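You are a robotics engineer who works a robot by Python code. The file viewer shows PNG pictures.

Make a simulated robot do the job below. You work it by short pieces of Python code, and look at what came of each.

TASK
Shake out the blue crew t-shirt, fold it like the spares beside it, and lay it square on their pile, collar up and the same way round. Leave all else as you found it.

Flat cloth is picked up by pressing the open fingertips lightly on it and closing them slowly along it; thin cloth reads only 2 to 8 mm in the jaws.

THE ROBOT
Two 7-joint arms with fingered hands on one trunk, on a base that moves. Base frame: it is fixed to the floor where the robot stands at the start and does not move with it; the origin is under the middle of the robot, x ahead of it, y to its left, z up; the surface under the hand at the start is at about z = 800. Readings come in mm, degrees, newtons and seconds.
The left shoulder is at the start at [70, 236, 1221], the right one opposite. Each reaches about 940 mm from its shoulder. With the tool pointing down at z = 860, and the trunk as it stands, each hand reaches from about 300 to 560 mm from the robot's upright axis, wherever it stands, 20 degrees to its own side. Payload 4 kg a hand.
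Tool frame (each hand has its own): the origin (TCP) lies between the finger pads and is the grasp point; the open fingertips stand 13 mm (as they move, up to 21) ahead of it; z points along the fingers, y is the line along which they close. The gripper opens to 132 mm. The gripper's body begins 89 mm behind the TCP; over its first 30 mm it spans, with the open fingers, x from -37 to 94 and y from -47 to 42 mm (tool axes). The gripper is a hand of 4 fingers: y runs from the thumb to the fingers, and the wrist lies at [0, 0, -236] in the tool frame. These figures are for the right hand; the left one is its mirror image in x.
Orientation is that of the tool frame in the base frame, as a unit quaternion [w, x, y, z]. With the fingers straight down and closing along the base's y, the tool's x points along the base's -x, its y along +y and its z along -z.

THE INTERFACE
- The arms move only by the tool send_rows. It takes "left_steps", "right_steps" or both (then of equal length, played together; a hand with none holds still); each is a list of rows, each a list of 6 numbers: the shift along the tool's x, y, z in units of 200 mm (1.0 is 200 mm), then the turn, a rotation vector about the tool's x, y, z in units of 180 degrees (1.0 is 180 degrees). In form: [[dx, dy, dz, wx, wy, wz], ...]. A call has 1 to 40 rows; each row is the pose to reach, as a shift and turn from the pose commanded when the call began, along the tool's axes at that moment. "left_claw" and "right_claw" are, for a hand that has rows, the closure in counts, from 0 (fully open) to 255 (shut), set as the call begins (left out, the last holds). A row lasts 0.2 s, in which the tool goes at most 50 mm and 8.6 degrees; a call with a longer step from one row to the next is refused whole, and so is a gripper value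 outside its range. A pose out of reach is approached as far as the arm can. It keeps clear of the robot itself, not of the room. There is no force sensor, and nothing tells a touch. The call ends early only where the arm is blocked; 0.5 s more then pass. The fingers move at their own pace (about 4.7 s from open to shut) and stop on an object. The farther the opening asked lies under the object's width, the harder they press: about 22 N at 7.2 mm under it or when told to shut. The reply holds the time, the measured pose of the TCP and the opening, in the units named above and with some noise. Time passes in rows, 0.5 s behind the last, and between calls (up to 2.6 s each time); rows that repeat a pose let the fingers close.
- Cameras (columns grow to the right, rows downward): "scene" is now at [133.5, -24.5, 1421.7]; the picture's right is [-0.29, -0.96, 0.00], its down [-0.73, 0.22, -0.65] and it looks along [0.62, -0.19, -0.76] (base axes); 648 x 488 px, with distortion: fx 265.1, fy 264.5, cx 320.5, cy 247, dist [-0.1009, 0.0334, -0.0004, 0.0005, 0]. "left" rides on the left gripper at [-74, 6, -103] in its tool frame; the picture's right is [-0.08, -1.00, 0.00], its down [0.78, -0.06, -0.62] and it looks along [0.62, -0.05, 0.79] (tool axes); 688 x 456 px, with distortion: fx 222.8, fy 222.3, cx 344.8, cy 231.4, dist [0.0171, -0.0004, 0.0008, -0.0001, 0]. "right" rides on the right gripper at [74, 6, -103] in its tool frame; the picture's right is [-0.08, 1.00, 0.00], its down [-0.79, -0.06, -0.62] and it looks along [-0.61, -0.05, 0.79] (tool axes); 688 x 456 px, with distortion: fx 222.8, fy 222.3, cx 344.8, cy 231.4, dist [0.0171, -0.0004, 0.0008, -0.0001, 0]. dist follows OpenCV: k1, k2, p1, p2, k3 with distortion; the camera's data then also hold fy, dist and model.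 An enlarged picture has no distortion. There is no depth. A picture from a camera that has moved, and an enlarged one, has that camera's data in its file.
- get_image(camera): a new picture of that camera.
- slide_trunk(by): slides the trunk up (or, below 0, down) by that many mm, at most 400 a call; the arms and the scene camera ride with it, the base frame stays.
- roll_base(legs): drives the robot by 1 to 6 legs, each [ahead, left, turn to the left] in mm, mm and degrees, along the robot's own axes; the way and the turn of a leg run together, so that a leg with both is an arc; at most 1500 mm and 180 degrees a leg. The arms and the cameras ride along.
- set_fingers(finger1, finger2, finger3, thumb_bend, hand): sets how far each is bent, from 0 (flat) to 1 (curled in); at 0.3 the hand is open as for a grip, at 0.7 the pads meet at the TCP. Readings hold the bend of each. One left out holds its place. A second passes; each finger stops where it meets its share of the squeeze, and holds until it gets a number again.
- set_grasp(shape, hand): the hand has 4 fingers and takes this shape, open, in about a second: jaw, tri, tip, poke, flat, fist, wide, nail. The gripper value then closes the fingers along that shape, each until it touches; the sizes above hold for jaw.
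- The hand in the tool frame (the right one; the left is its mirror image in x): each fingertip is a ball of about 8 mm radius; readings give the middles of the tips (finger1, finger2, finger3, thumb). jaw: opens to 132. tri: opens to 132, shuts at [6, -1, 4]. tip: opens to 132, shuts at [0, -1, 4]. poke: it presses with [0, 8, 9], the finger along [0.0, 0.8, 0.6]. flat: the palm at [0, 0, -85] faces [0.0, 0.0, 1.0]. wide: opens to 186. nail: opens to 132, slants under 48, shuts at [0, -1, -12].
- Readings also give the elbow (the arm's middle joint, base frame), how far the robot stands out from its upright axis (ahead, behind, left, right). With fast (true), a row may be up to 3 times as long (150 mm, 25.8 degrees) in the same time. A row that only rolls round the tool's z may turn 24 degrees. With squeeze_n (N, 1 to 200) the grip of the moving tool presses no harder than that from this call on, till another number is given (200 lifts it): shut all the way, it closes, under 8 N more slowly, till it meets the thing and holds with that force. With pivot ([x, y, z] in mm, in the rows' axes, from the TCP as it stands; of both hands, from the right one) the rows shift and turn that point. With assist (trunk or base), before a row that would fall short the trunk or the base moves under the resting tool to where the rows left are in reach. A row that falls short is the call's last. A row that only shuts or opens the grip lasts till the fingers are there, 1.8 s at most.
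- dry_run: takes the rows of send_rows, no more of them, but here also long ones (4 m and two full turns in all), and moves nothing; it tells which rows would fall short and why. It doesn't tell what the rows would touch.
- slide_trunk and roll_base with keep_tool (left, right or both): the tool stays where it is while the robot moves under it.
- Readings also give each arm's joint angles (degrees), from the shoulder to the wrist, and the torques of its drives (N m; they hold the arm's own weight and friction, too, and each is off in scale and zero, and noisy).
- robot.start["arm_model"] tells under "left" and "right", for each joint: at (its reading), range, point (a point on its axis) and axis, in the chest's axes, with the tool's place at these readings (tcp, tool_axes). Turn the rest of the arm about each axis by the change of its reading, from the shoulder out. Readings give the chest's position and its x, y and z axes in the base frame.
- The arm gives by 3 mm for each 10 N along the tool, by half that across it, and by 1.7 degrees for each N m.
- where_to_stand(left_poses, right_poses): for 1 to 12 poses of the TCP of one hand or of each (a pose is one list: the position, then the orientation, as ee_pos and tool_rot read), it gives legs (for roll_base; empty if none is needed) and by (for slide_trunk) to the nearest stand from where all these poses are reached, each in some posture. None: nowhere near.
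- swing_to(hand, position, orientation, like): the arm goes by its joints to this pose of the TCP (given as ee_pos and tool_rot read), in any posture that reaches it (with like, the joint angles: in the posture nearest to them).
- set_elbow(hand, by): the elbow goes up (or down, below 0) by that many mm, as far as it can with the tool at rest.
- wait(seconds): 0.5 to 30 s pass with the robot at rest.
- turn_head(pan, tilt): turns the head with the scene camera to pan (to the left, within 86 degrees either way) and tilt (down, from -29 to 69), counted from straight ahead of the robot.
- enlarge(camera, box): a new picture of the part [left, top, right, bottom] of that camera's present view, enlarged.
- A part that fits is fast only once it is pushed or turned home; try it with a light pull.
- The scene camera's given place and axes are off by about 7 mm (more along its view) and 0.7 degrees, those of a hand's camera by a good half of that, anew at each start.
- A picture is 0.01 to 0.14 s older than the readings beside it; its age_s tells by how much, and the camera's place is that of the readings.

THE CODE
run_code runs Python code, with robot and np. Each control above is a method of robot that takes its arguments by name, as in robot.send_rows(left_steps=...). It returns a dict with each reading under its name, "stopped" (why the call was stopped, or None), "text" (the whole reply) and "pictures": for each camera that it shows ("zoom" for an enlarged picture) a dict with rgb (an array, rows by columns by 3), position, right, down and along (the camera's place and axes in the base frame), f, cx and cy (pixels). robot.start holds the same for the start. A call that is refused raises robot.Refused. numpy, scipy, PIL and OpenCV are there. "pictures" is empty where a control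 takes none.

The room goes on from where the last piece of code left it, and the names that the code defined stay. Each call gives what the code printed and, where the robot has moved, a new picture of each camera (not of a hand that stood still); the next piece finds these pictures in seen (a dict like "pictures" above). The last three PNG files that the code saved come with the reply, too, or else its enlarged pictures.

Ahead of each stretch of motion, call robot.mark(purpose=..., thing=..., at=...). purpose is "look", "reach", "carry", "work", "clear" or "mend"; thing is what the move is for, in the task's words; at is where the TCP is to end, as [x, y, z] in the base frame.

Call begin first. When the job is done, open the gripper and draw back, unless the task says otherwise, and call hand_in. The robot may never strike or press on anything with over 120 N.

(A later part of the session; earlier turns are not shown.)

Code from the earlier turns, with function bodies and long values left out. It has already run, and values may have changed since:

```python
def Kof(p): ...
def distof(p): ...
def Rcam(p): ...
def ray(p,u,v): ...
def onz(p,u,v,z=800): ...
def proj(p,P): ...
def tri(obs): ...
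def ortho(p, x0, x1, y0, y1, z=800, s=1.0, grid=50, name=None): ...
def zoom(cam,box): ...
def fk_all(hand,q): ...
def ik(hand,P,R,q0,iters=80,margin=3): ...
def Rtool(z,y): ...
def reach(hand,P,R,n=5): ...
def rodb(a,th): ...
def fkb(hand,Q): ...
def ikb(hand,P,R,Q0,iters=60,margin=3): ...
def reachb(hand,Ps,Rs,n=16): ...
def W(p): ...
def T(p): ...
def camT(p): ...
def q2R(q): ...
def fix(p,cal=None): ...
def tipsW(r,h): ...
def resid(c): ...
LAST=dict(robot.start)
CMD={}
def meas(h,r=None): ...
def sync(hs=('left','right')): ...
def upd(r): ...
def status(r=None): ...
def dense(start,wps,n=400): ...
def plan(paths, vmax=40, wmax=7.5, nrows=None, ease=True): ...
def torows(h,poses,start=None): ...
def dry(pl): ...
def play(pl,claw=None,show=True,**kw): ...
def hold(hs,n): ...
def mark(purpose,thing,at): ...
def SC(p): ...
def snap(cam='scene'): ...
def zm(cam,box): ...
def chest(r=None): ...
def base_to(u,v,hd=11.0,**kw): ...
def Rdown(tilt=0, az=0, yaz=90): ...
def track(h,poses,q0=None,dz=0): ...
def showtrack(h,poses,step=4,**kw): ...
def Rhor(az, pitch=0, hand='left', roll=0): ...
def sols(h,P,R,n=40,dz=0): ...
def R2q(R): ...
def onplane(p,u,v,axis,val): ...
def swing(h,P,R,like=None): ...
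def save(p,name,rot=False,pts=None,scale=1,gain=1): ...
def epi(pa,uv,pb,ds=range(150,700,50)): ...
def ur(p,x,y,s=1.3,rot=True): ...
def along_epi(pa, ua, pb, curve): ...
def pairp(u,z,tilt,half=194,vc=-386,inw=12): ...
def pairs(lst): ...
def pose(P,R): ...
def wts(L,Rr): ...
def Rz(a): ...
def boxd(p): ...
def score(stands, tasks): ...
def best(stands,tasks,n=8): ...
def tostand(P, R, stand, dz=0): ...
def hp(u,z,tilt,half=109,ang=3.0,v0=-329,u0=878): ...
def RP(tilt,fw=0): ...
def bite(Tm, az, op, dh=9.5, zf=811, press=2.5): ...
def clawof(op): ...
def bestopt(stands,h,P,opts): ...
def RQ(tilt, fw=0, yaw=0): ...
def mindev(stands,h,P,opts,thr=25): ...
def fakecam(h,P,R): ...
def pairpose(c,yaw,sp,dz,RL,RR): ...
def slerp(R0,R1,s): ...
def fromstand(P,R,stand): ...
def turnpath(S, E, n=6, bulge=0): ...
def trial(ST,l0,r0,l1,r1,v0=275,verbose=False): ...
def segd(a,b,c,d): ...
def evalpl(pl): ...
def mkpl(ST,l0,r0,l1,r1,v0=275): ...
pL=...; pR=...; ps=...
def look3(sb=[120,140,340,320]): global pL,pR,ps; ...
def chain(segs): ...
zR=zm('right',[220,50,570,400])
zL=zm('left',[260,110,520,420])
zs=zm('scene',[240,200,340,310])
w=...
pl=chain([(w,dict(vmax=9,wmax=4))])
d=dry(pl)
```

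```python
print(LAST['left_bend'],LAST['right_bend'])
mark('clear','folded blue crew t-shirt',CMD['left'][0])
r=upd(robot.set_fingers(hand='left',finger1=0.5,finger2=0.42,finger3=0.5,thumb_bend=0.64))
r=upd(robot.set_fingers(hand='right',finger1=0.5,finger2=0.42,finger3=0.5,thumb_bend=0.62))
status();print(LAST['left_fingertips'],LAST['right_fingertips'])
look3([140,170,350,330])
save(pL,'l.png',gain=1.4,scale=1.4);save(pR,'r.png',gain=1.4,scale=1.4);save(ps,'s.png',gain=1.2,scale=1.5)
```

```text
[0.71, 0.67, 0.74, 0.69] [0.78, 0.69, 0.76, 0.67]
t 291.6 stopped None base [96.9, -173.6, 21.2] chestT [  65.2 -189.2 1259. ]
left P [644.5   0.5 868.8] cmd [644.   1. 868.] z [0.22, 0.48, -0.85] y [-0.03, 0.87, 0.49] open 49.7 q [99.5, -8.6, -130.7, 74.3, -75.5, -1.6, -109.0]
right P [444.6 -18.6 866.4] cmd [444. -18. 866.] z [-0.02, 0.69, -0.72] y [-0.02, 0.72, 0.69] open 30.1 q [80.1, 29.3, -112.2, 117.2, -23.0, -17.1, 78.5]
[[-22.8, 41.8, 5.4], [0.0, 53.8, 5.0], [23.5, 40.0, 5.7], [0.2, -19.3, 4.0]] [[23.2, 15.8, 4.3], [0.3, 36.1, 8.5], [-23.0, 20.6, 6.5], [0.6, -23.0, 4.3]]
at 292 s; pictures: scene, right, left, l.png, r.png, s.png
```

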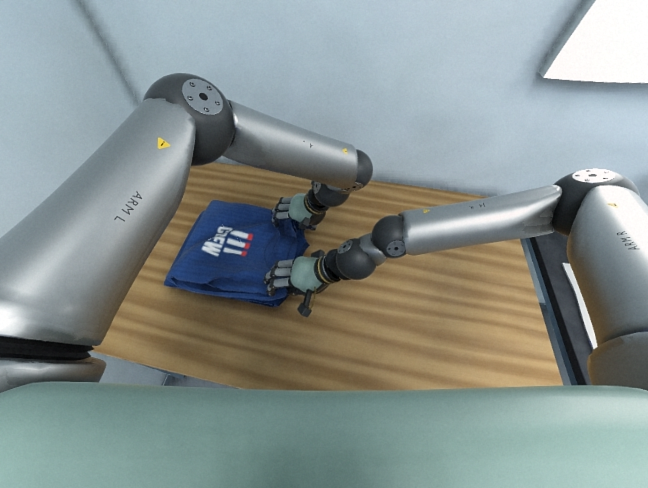

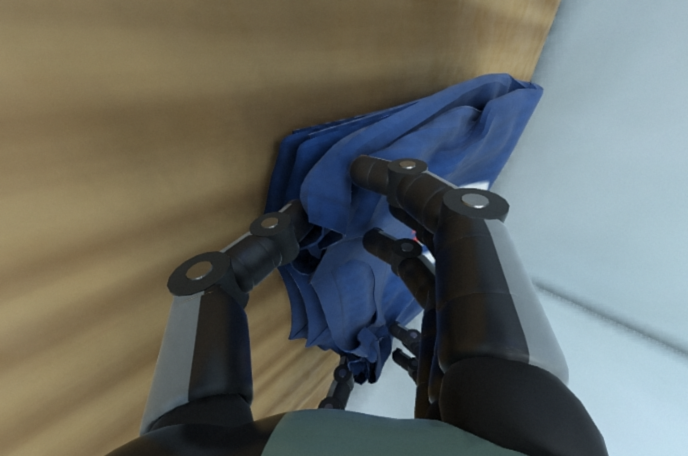

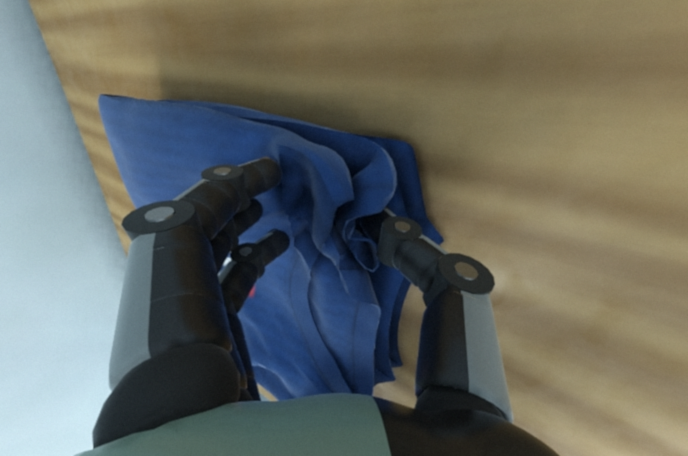

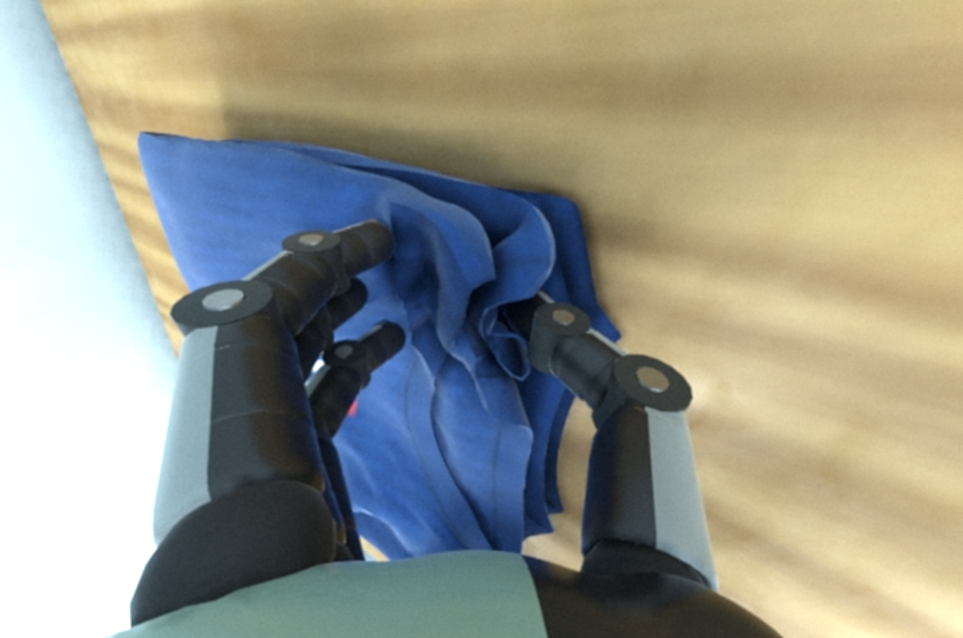

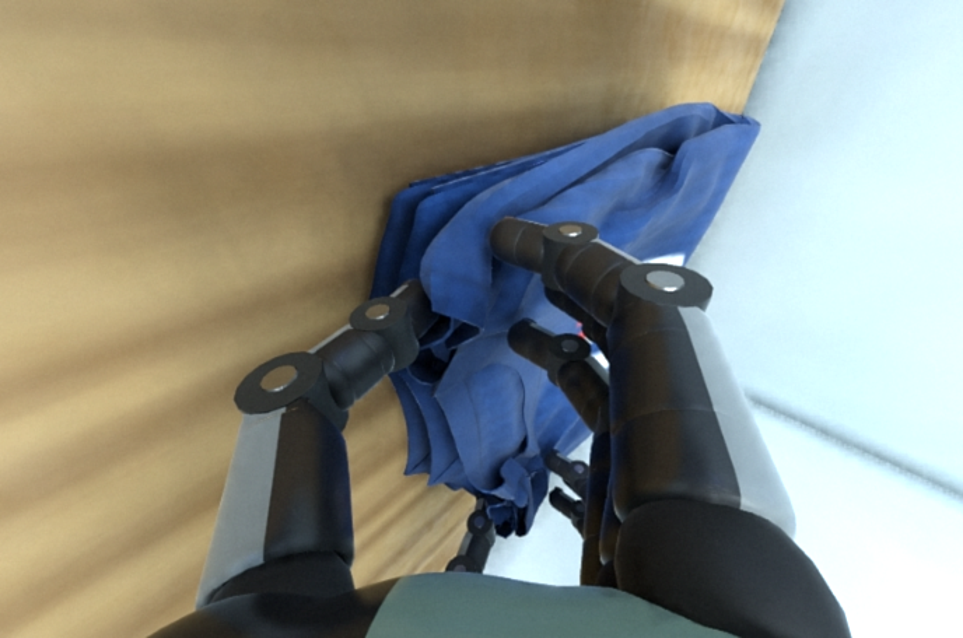

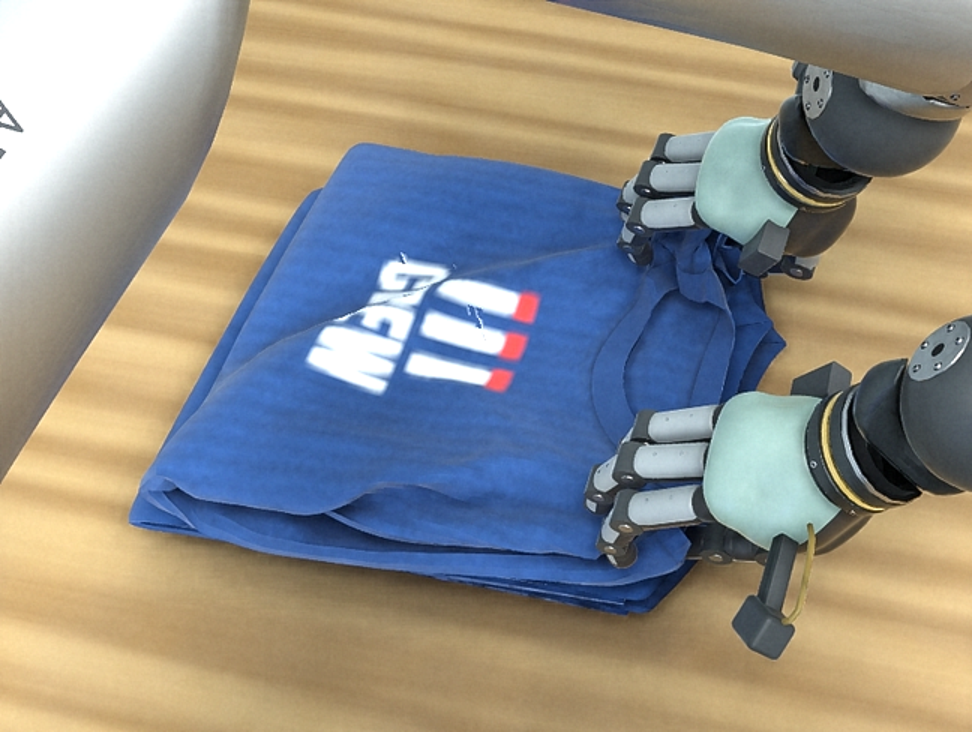

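```python
w=[dict(left=([645,-22,865],RQ(14,9,0)),right=([441,-40,865],RQ(20,0,0))),
   dict(left=([649,-55,860],RQ(6,6,0)),right=([437,-72,860],RQ(8,0,0))),
   dict(left=([652,-100,858],RQ(5,6,0)),right=([433,-112,858],RQ(6,0,0))),
   dict(left=([650,-125,930],RQ(5,10,0)),right=([432,-140,930],RQ(6,0,0)))]
pl=chain([(w[:3],dict(vmax=16,wmax=6)),(w[3:],dict(vmax=30,wmax=6))])
print(len(pl['left']),evalpl(pl));d=dry(pl)
for h in pl:
    tp=np.array(LAST[h+'_fingertips']);tp[[0,2],1]=41;tp[1,1]=54
    print(h,[np.round((P+tp@R.T)[[0,3]][:,1:]).tolist() for P,R in pl[h][::2]])
if 'every row is in reach' in d['text']:
    mark('work','collar and shoulders of the folded t-shirt',w[2]['left'][0])
    play(pl);look3([140,170,350,330])
```

```text
16 (155, 15, {'left': (10, 0, np.float64(0.3)), 'right': (17, 15, np.float64(0.2))})
every row is in reach
left fingertips at the last pose, as now bent (base frame): [[678.0, 46.0, 932.0], [653.0, 55.0, 931.0], [633.0, 37.0, 924.0], [666.0, -17.0, 925.0]]
right fingertips at the last pose, as now bent (base frame): [[425.0, -44.0, 927.0], [444.0, -18.0, 926.0], [469.0, -30.0, 926.0], [455.0, -77.0, 924.0]]
left [[[38.0, 887.0], [-14.0, 856.0]], [[32.0, 881.0], [-23.0, 856.0]], [[18.0, 873.0], [-40.0, 856.0]], [[-10.0, 862.0], [-70.0, 854.0]], [[-41.0, 859.0], [-101.0, 853.0]], [[-59.0, 859.0], [-119.0, 852.0]], [[-68.0, 884.0], [-128.0, 878.0]], [[-81.0, 924.0], [-141.0, 917.0]]]
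right [[[14.0, 890.0], [-32.0, 847.0]], [[12.0, 884.0], [-43.0, 850.0]], [[0.0, 875.0], [-60.0, 853.0]], [[-28.0, 863.0], [-91.0, 852.0]], [[-55.0, 859.0], [-119.0, 851.0]], [[-71.0, 858.0], [-134.0, 851.0]], [[-81.0, 883.0], [-144.0, 877.0]], [[-96.0, 922.0], [-159.0, 916.0]]]
t 295.3 stopped None base [96.9, -173.6, 21.2] chestT [  65.3 -188.9 1258.8]
left P [ 650.5 -125.   931. ] cmd [ 650. -125.  930.] z [0.17, 0.08, -0.98] y [-0.0, 1.0, 0.08] open 50.6 q [104.7, -3.9, -116.7, 75.9, -67.5, 9.6, -110.0]
right P [ 432. -140.  930.] cmd [ 432. -140.  930.] z [0.0, 0.11, -0.99] y [0.0, 0.99, 0.11] open 52.8 q [103.2, 18.4, -107.0, 125.7, -66.8, -0.3, 116.3]
at 295 s; pictures: scene, right, left, s.png, o.png, o2.png
```

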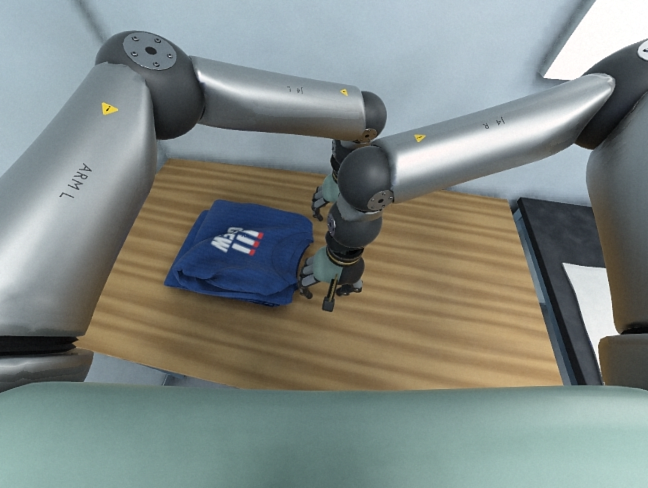

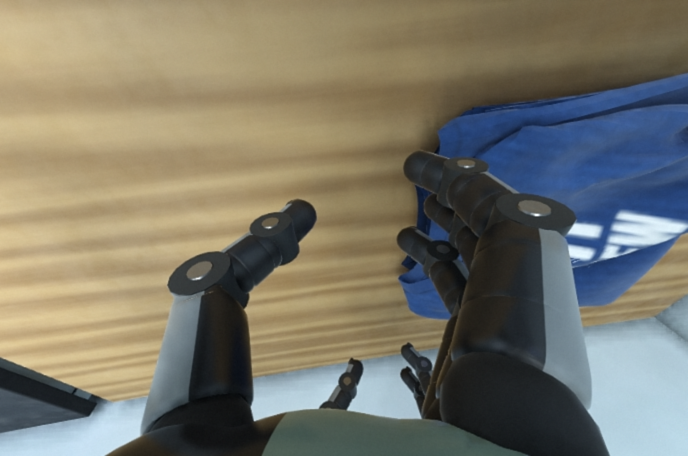

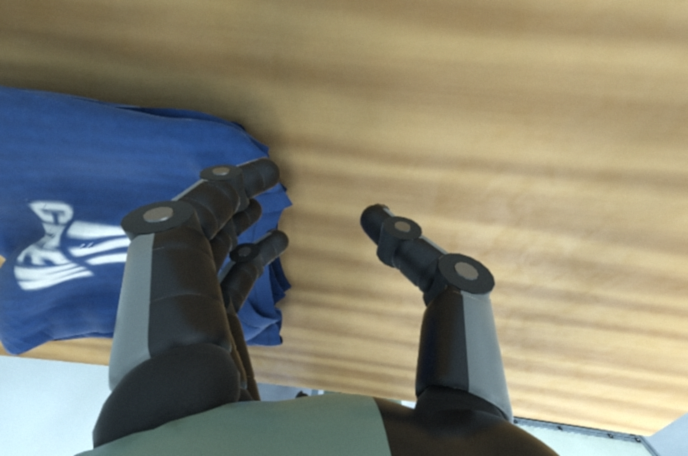

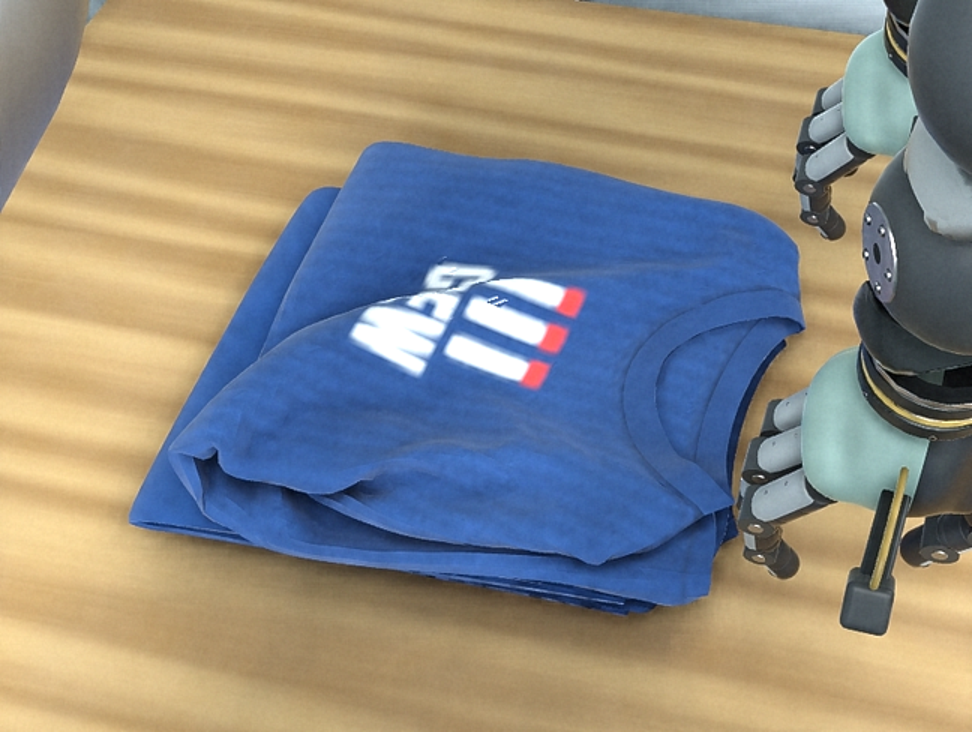

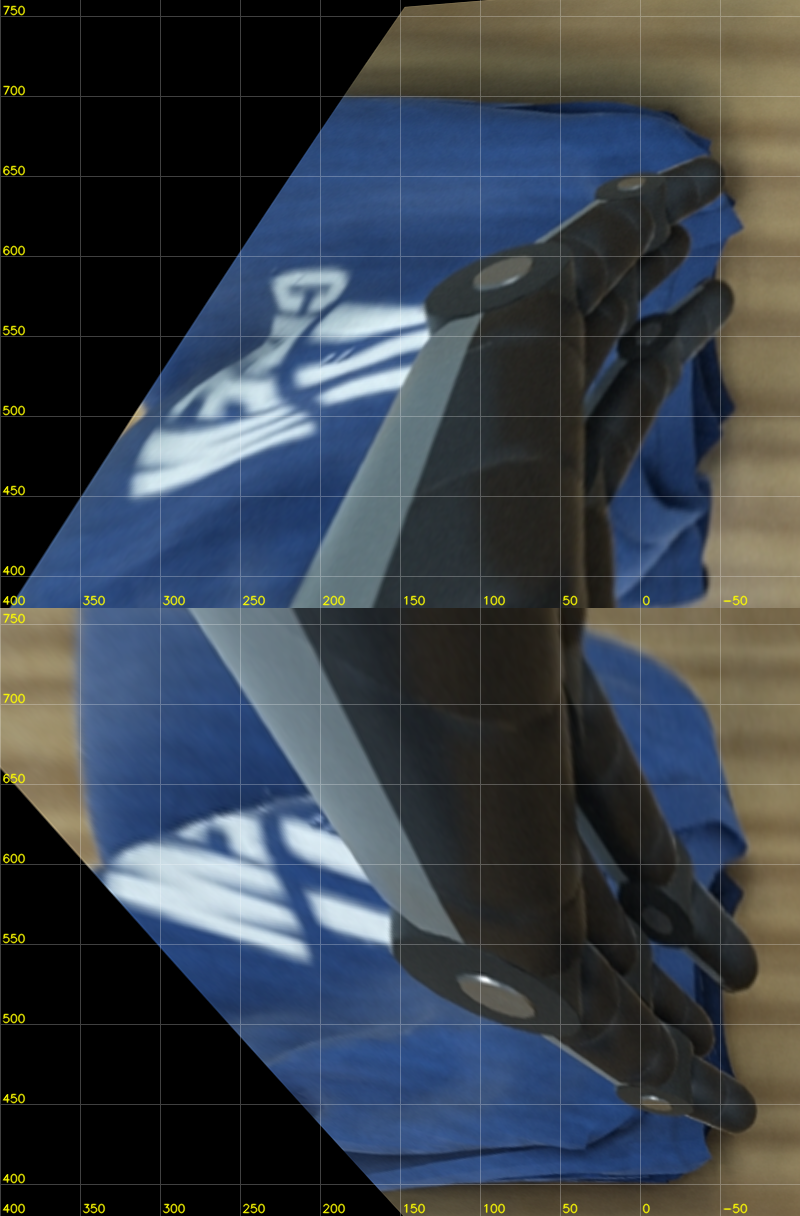

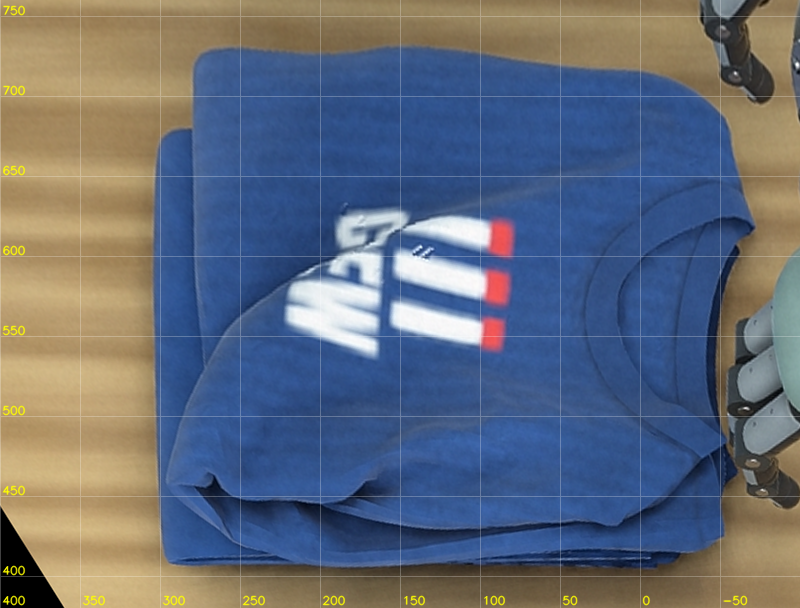

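```python
zs=zm('scene',[155,190,325,318]);save(zs,'s.png',gain=1.25,scale=2)
zR=zm('right',[388,50,688,330]);save(zR,'r.png',gain=1.4,scale=1.6)
zL=zm('left',[0,70,320,380]);save(zL,'l.png',gain=1.5,scale=1.6)
print(zR['position'],zL['position'],zs['position'])
```

```text
[ 357.6 -144.8 1032.7] [ 706.  -128.1 1046.2] [ 188.3 -163.6 1453.2]
at 295 s; pictures: s.png, r.png, l.png
```

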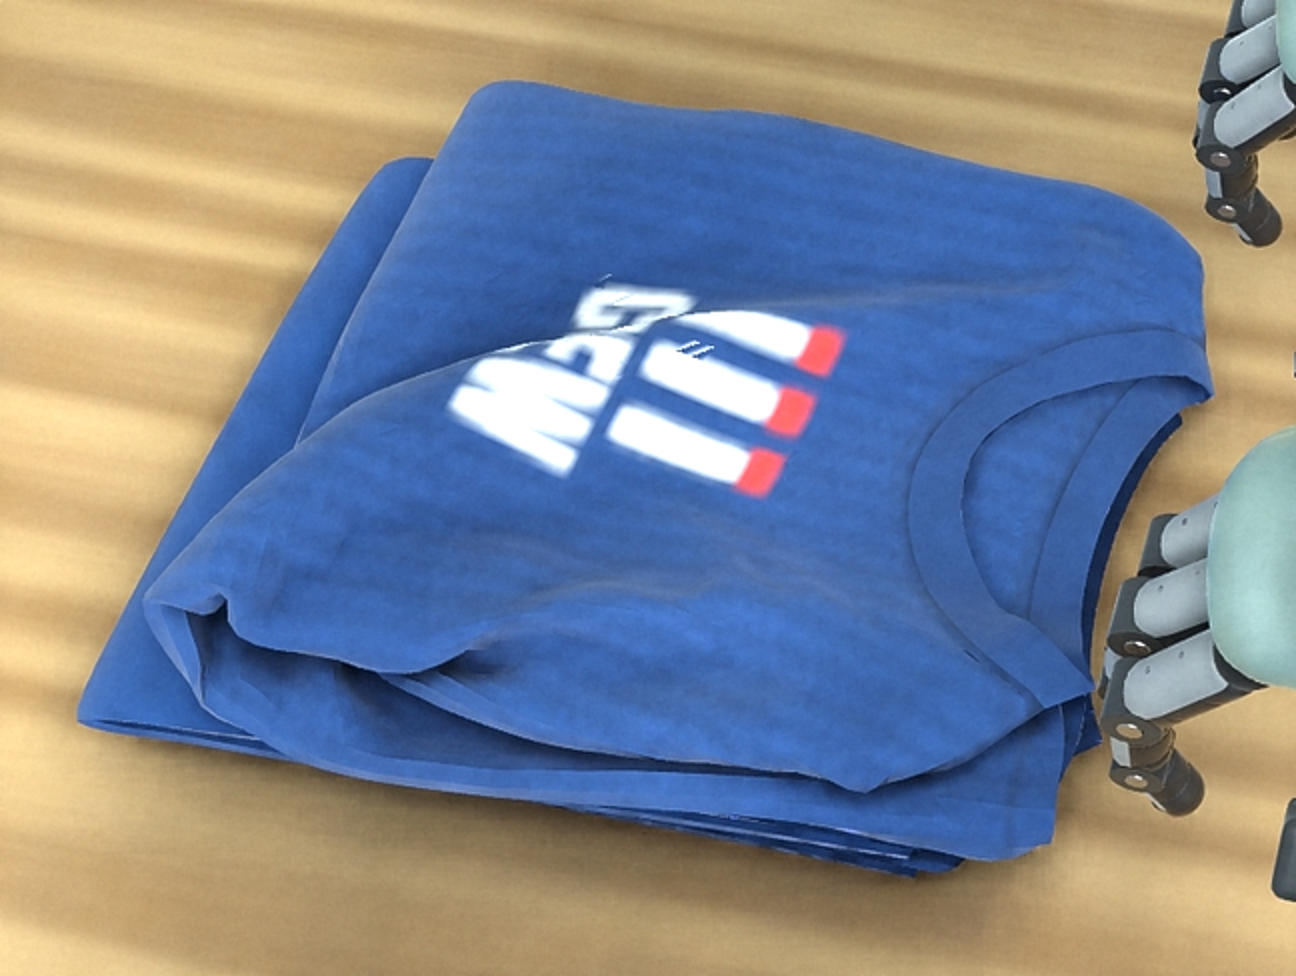

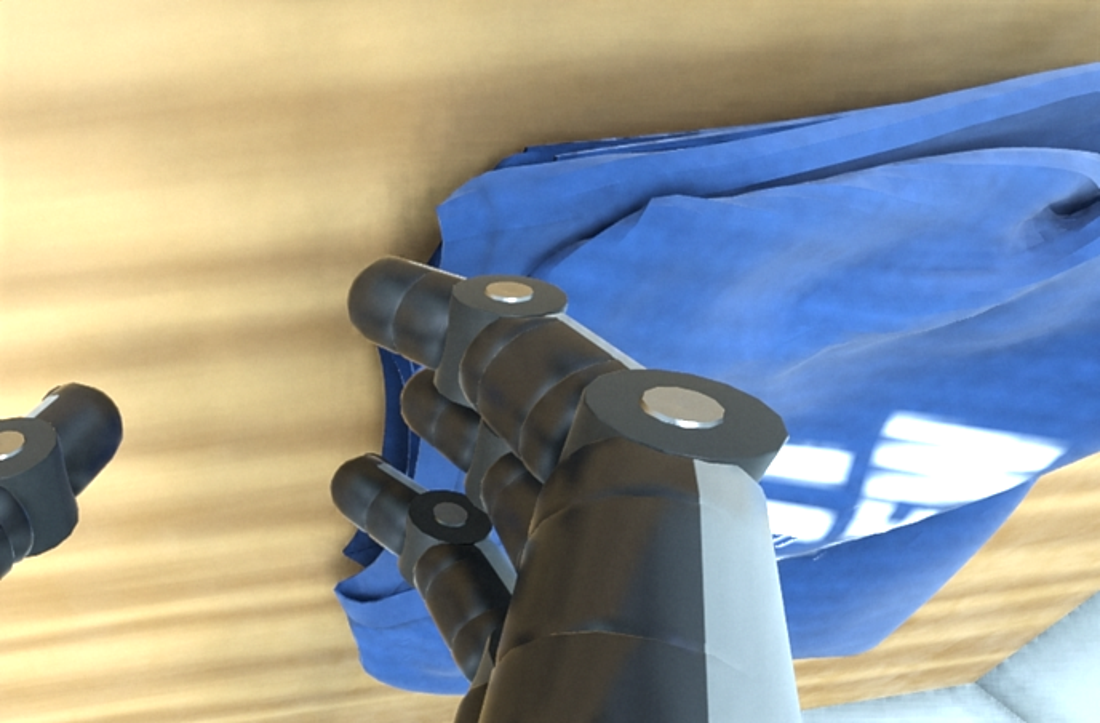

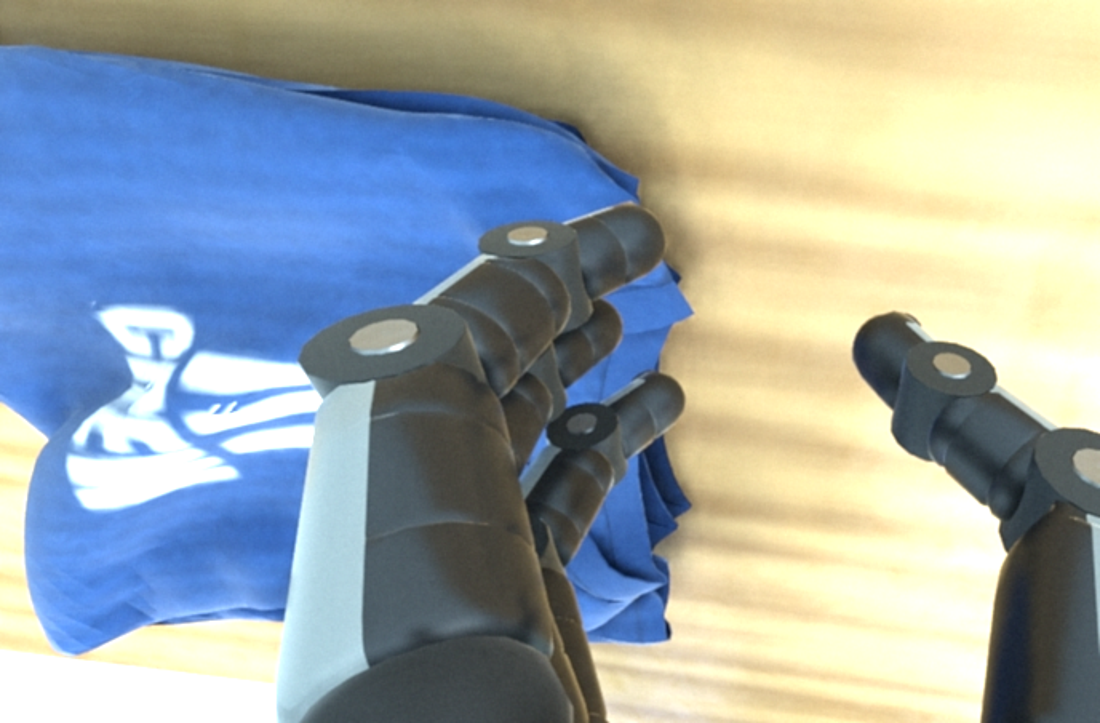

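```python
def t3(s=None,r=None,l=None):
    o=[]
    if s: o.append((zs,s[0]/2,s[1]/2))
    if r: o.append((zR,r[0]/1.6,r[1]/1.6))
    if l: o.append((zL,l[0]/1.6,l[1]/1.6))
    X,res=tri(o);return X.round().tolist(),res.tolist()
print('W top',t3((570,478),(893,412),(242,474)))
print('W bottom',t3((446,408),(1063,448),(85,506)))
print('C bottom',t3((608,283),None,(96,312)))
print('C top',t3((692,290),None,(192,316)))
print('prow',t3((160,598),None,(70,653)))
print('near shoulder',t3((865,792),(652,198)))
print('near hem',t3((1050,843),(438,208),(668,638)))
print('far collar',t3((1213,392),(336,590),(692,315)))
print('near collar',t3((1092,690),None,(668,575)))
print('far fold',t3((495,83),(868,652)))
for nm,s in dict(ridge=(378,672),lowerloop=(205,705),back_rise=(300,765),back_mid=(550,790)).items():
    print(nm,[onplane(zs,s[0]/2,s[1]/2,0,u).round().tolist() for u in (400,410,420)])
```

```text
W top ([518.0, 153.0, 860.0], [6.1, 6.2, 3.6])
W bottom ([520.0, 190.0, 891.0], [5.4, 5.9, 3.4])
C bottom ([606.0, 165.0, 868.0], [3.1, 3.1])
C top ([608.0, 131.0, 865.0], [0.7, 0.7])
prow ([429.0, 239.0, 904.0], [1.3, 1.3])
near shoulder ([413.0, 3.0, 869.0], [3.2, 3.2])
near hem ([415.0, -52.0, 849.0], [4.8, 3.4, 4.0])
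far collar ([617.0, -67.0, 831.0], [5.4, 3.3, 2.9])
near collar ([474.0, -55.0, 853.0], [2.7, 2.7])
far fold ([685.0, 241.0, 876.0], [2.9, 2.9])
ridge [[400.0, 135.0, 941.0], [410.0, 149.0, 916.0], [420.0, 163.0, 892.0]]
lowerloop [[400.0, 214.0, 890.0], [410.0, 232.0, 863.0], [420.0, 250.0, 837.0]]
back_rise [[400.0, 199.0, 850.0], [410.0, 216.0, 821.0], [420.0, 233.0, 793.0]]
back_mid [[400.0, 105.0, 867.0], [410.0, 117.0, 840.0], [420.0, 130.0, 812.0]]
at 295 s; pictures: none, as the robot has not moved
```

```python
Rn=Rdown(40,70,70);dirn=np.array([np.cos(np.radians(70)),np.sin(np.radians(70)),0])
Pp=np.array([427,18,873.]);Ppre=Pp-34*dirn
pl=plan({'right':[([419,-55,905],Rdown(32,72,74)),(Ppre+[0,0,1],Rn)]},vmax=32);d=dry(pl)
print(Ppre+np.array(LAST['right_fingertips'])@Rn.T)
if 'every row is in reach' in d['text']:
    mark('reach','near shoulder of the folded t-shirt',Pp)
    play(pl)
    zs=zm('scene',[215,235,335,325]);save(zs,'s.png',gain=1.25,scale=1.6)
    zR=zm('right',[220,80,480,320]);save(zR,'r.png',gain=1.4,scale=1.6)
    zL=zm('left',[180,270,330,380]);save(zL,'l.png',gain=1.5,scale=1.5)
```

```text
every row is in reach
right fingertips at the last pose, as now bent (base frame): [[393.0, 103.0, 897.0], [418.0, 109.0, 905.0], [439.0, 95.0, 896.0], [408.0, 50.0, 856.0]]
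[[405.3  26.4 895. ]
 [430.9  27.8 904. ]
 [449.4   9.5 894.8]
 [409.7 -27.7 854.9]]
t 297.4 stopped None base [96.9, -173.6, 21.2] chestT [  65.2 -188.8 1258.6]
left P [ 650.4 -124.8  930.7] cmd [ 650. -125.  930.] z [0.17, 0.08, -0.98] y [-0.0, 1.0, 0.08] open 50.6 q [104.7, -3.8, -116.7, 75.9, -67.6, 9.6, -110.0]
right P [415.1 -14.6 873.5] cmd [415.4 -13.9 874. ] z [0.22, 0.6, -0.77] y [0.27, 0.72, 0.64] open 52.8 q [80.4, 19.9, -111.4, 125.8, -35.0, -45.0, 112.0]
at 297 s; pictures: scene, right, s.png, r.png, l.png
```

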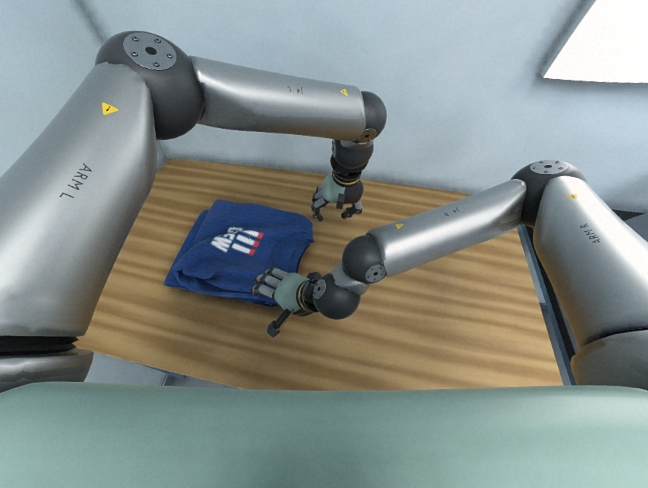

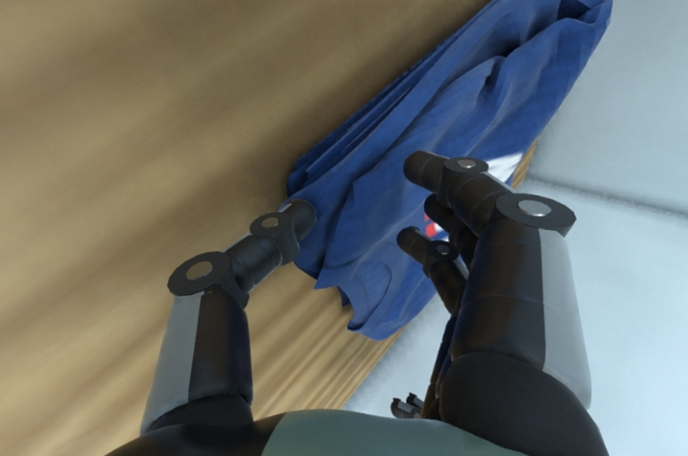

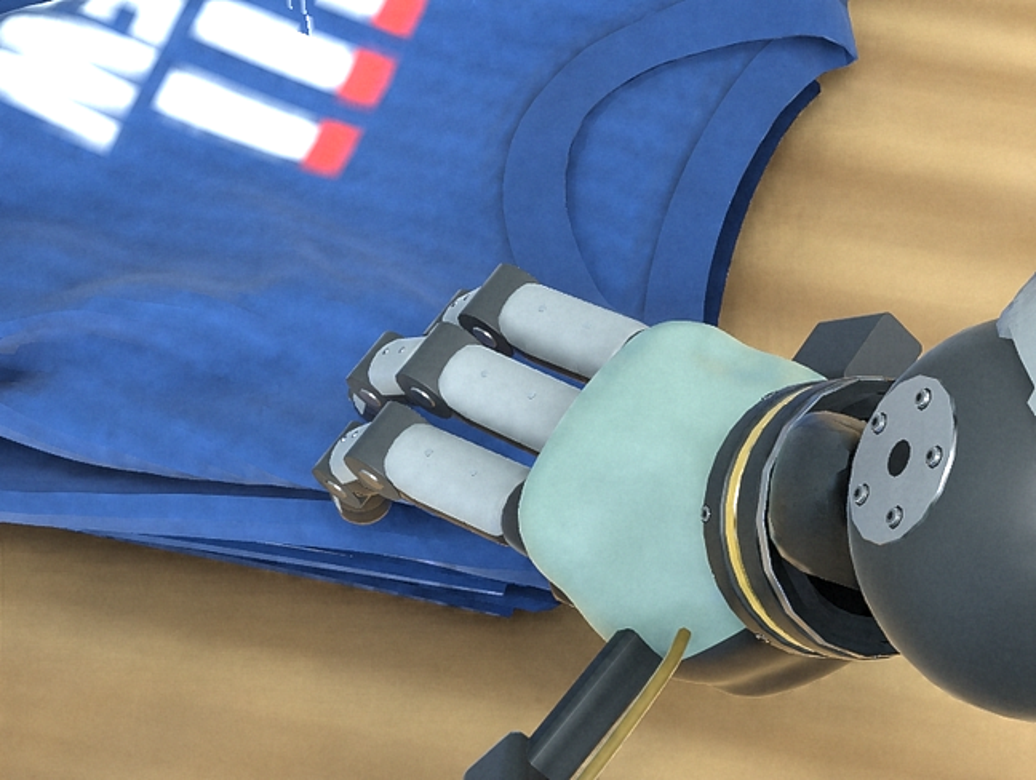

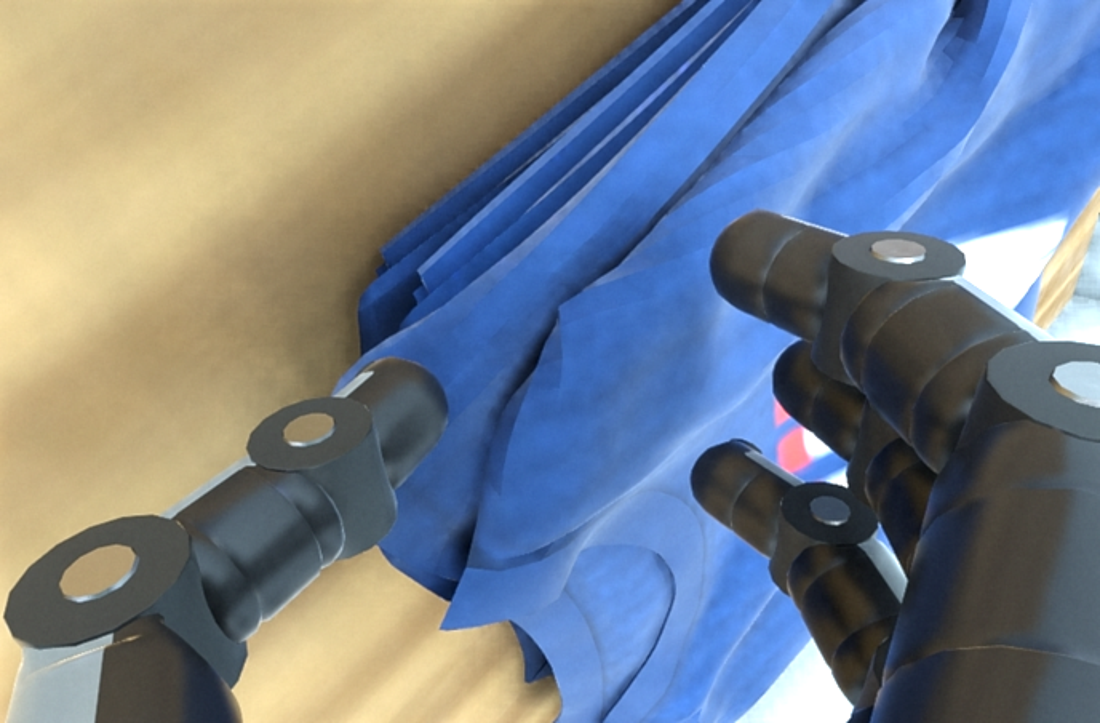

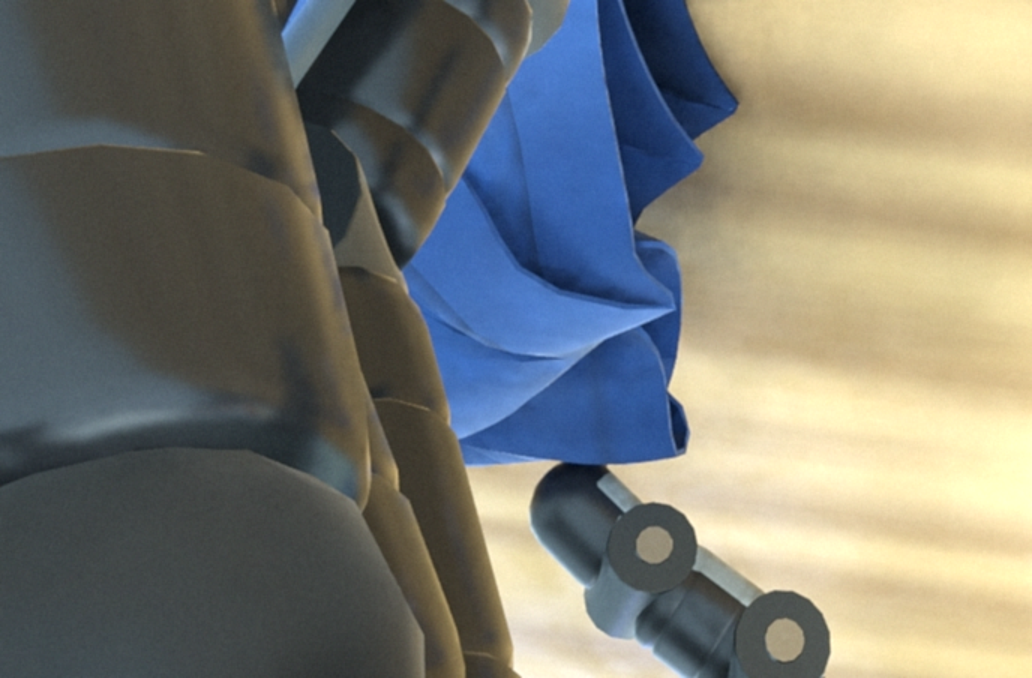

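```python
print('shoulder',tri([(zR,560/1.6,308/1.6),(ps,598/1.5,565/1.5)]),tri([(zR,560/1.6,308/1.6),(pR,521,127)]))
print('collar tip',tri([(zR,441/1.6,629/1.6),(zL,675/1.5,310/1.5)]),tri([(zR,441/1.6,629/1.6),(zL,675/1.5,310/1.5),(ps,731/1.5,503/1.5)]))
print('hem corner',tri([(zL,686/1.5,452/1.5),(ps,709/1.5,594/1.5)]),tri([(zL,686/1.5,452/1.5),(pR,440,130)]))
print('thumb by left cam',proj(zL,T(tipsW(LAST,'right')[3]))*1.5 if True else 0, T(tipsW(LAST,'right')[3]))
print('spare top hem corner',tri([(zR,420/1.6,270/1.6),(zs,505/1.6,583/1.6)]),'lower',tri([(zR,385/1.6,250/1.6),(zs,513/1.6,614/1.6)]))
for z in (845,850,855,860): print(z,[onz(zR,a/1.6,b/1.6,z).round().tolist() for a,b in [(560,308),(500,420),(470,545),(650,230),(400,335),(520,250)]])
```

```text
shoulder (array([424.1,  13.7, 845.1]), array([4.1, 4.1])) (array([414.5,  12.7, 854.5]), array([0.7, 0.7]))
collar tip (array([466.3, -52.9, 852.9]), array([1., 1.])) (array([470.3, -54.6, 853.7]), array([3.3, 2.6, 3.7]))
hem corner (array([418.6, -54. , 851.1]), array([2.8, 2.8])) (array([411.7, -49.6, 846.7]), array([0.2, 0.2]))
thumb by left cam [[581.7 482.5]] [409.4 -28.3 855.4]
spare top hem corner (array([432.8,  11.4, 778.2]), array([4.4, 4.4])) lower (array([428.8,  10. , 762.5]), array([4.5, 4.5]))
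845 [[422.0, 17.0, 845.0], [435.0, -9.0, 845.0], [460.0, -34.0, 845.0], [424.0, 49.0, 845.0], [399.0, -18.0, 845.0], [403.0, 14.0, 845.0]]
850 [[418.0, 15.0, 850.0], [430.0, -11.0, 850.0], [454.0, -35.0, 850.0], [419.0, 45.0, 850.0], [396.0, -19.0, 850.0], [399.0, 11.0, 850.0]]
855 [[413.0, 12.0, 855.0], [425.0, -13.0, 855.0], [448.0, -35.0, 855.0], [415.0, 41.0, 855.0], [392.0, -21.0, 855.0], [396.0, 8.0, 855.0]]
860 [[409.0, 9.0, 860.0], [420.0, -14.0, 860.0], [442.0, -36.0, 860.0], [410.0, 36.0, 860.0], [389.0, -22.0, 860.0], [392.0, 6.0, 860.0]]
at 297 s; pictures: none, as the robot has not moved
```

```python
Rn=Rdown(0,0,80);Pp=np.array([442,21,858.])
pl=chain([([dict(left=CMD['left'],right=([432,2,890],Rdown(15,75,77))),dict(left=CMD['left'],right=(Pp+[0,0,18],Rn))],dict(vmax=20,wmax=8)),([dict(left=CMD['left'],right=(Pp,Rn))],dict(vmax=7,ease=False))])
pl={'right':pl['right']};d=dry(pl);print(len(pl['right']),clawof(32))
if 'every row is in reach' in d['text']:
    mark('reach','near shoulder of the folded t-shirt',Pp)
    play(pl,claw={'right':clawof(32)});print(LAST['right_fingertips'],LAST['right_joint torques'])
    zs=zm('scene',[215,235,335,325]);save(zs,'s.png',gain=1.25,scale=1.6)
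    zR=zm('right',[220,80,480,320]);save(zR,'r.png',gain=1.4,scale=1.6)
```

```text
every row is in reach
right fingertips at the last pose, as now bent (base frame): [[407.0, 145.0, 853.0], [429.0, 159.0, 853.0], [453.0, 145.0, 853.0], [431.0, 82.0, 854.0]]
10 193
t 299.8 stopped None base [96.9, -173.6, 21.2] chestT [  65.  -188.2 1261.1]
left P [ 649.9 -124.6  930.9] cmd [ 650. -125.  930.] z [0.17, 0.08, -0.98] y [-0.0, 1.0, 0.08] open 50.6 q [104.4, -3.9, -116.8, 75.8, -67.4, 9.5, -110.0]
right P [442.1  21.7 859.6] cmd [442.  21. 858.] z [0.0, 0.0, -1.0] y [0.17, 0.98, 0.0] open 32.3 q [94.0, -13.5, -110.6, 85.1, -68.7, 5.4, 119.0]
[[22.9, 23.7, 5.0], [-0.2, 22.6, 4.7], [-23.3, 24.5, 4.9], [-0.4, -25.6, 3.0]] [12.15, 0.54, 5.57, -1.39, 0.18, 0.18, 0.02]
at 300 s; pictures: scene, right, s.png, r.png
```

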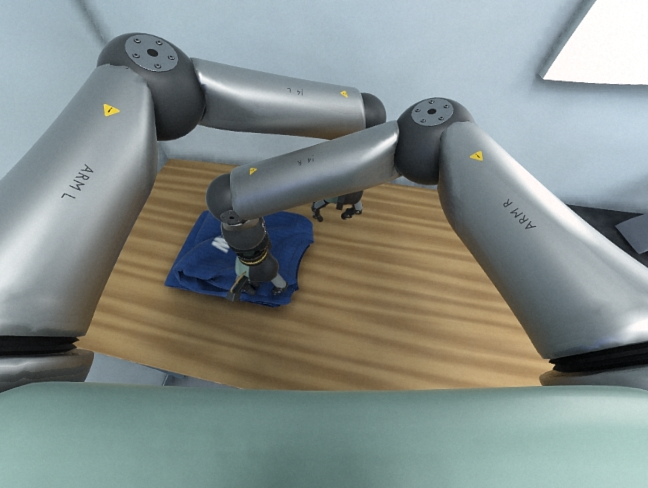

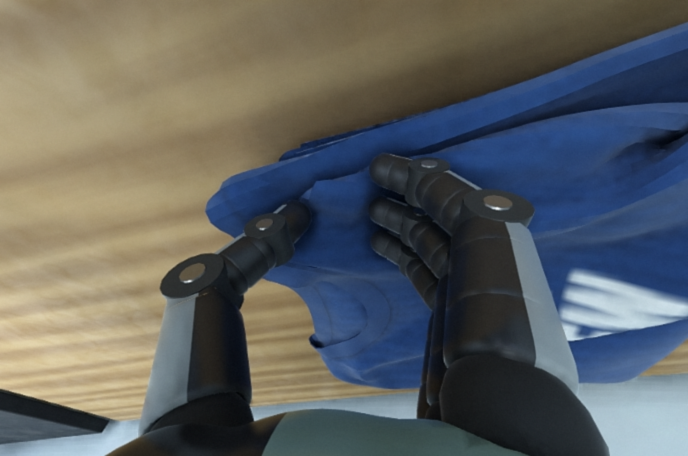

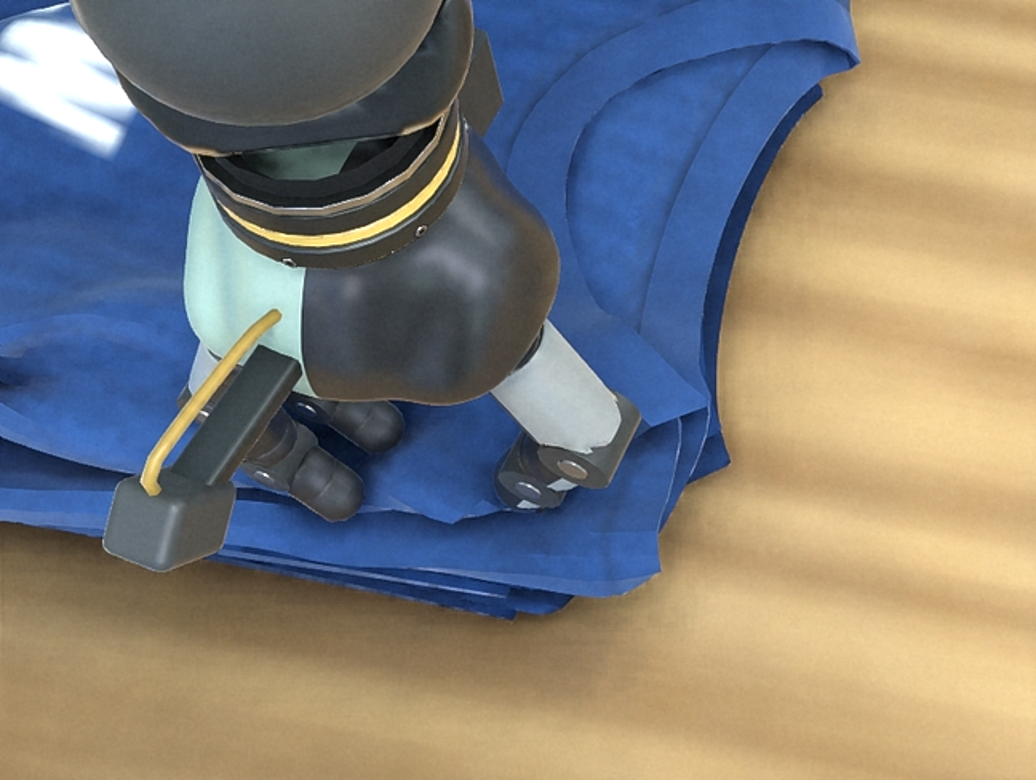

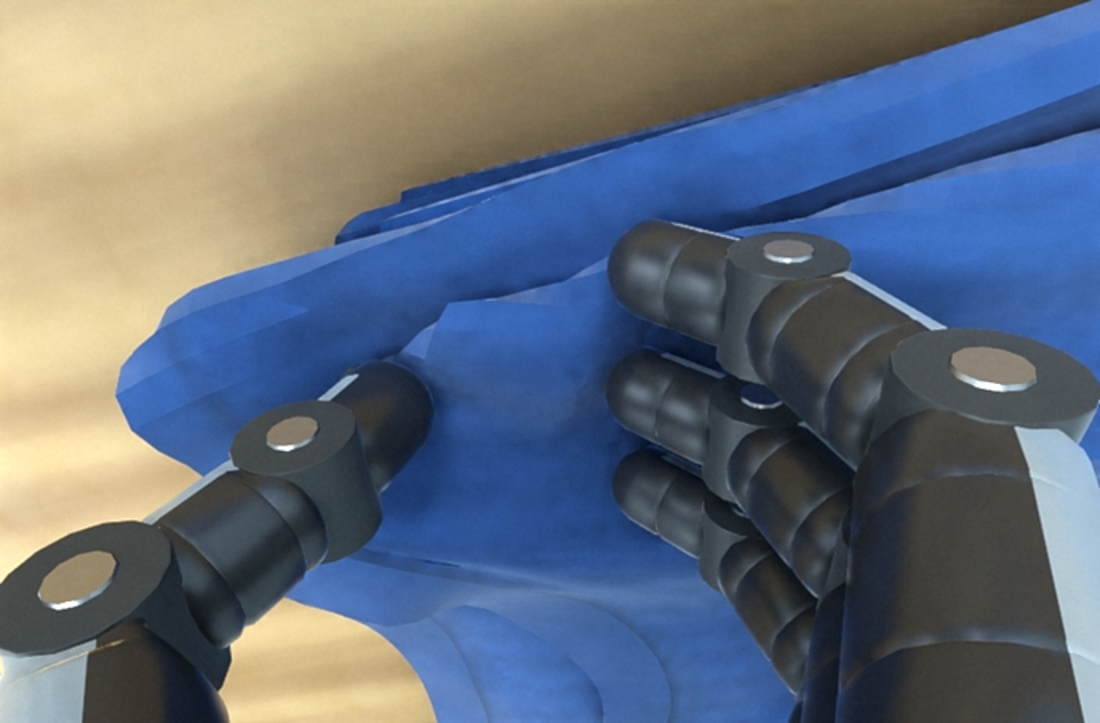

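```python
mark('work','near shoulder of the folded t-shirt',Pp+[0,-8,14])
pl={'right':[CMD['right']]*6+plan({'right':[(Pp+[0,-8,14],Rn)]},vmax=6)['right']}
play(pl,claw={'right':252});print(LAST['right_fingertips'])
zs=zm('scene',[160,215,335,325]);save(zs,'s.png',gain=1.25,scale=1.6)
zR=zm('right',[180,80,520,320]);save(zR,'r.png',gain=1.4,scale=1.6)
```

```text
t 303.0 stopped None base [96.9, -173.6, 21.2] chestT [  65.3 -187.9 1261. ]
left P [ 650.1 -124.4  930.8] cmd [ 650. -125.  930.] z [0.17, 0.08, -0.98] y [-0.0, 1.0, 0.08] open 50.6 q [104.4, -3.9, -116.8, 75.8, -67.4, 9.5, -110.0]
right P [441.9  12.8 872.3] cmd [442.  13. 872.] z [-0.0, 0.0, -1.0] y [0.17, 0.99, 0.0] open 0.0 q [95.2, -11.7, -109.2, 88.1, -69.8, 5.5, 119.9]
[[22.9, -11.1, -1.1], [0.0, 11.7, 6.9], [-22.8, -6.8, 1.8], [-0.9, -5.0, 3.1]]
at 303 s; pictures: scene, right, s.png, r.png
```

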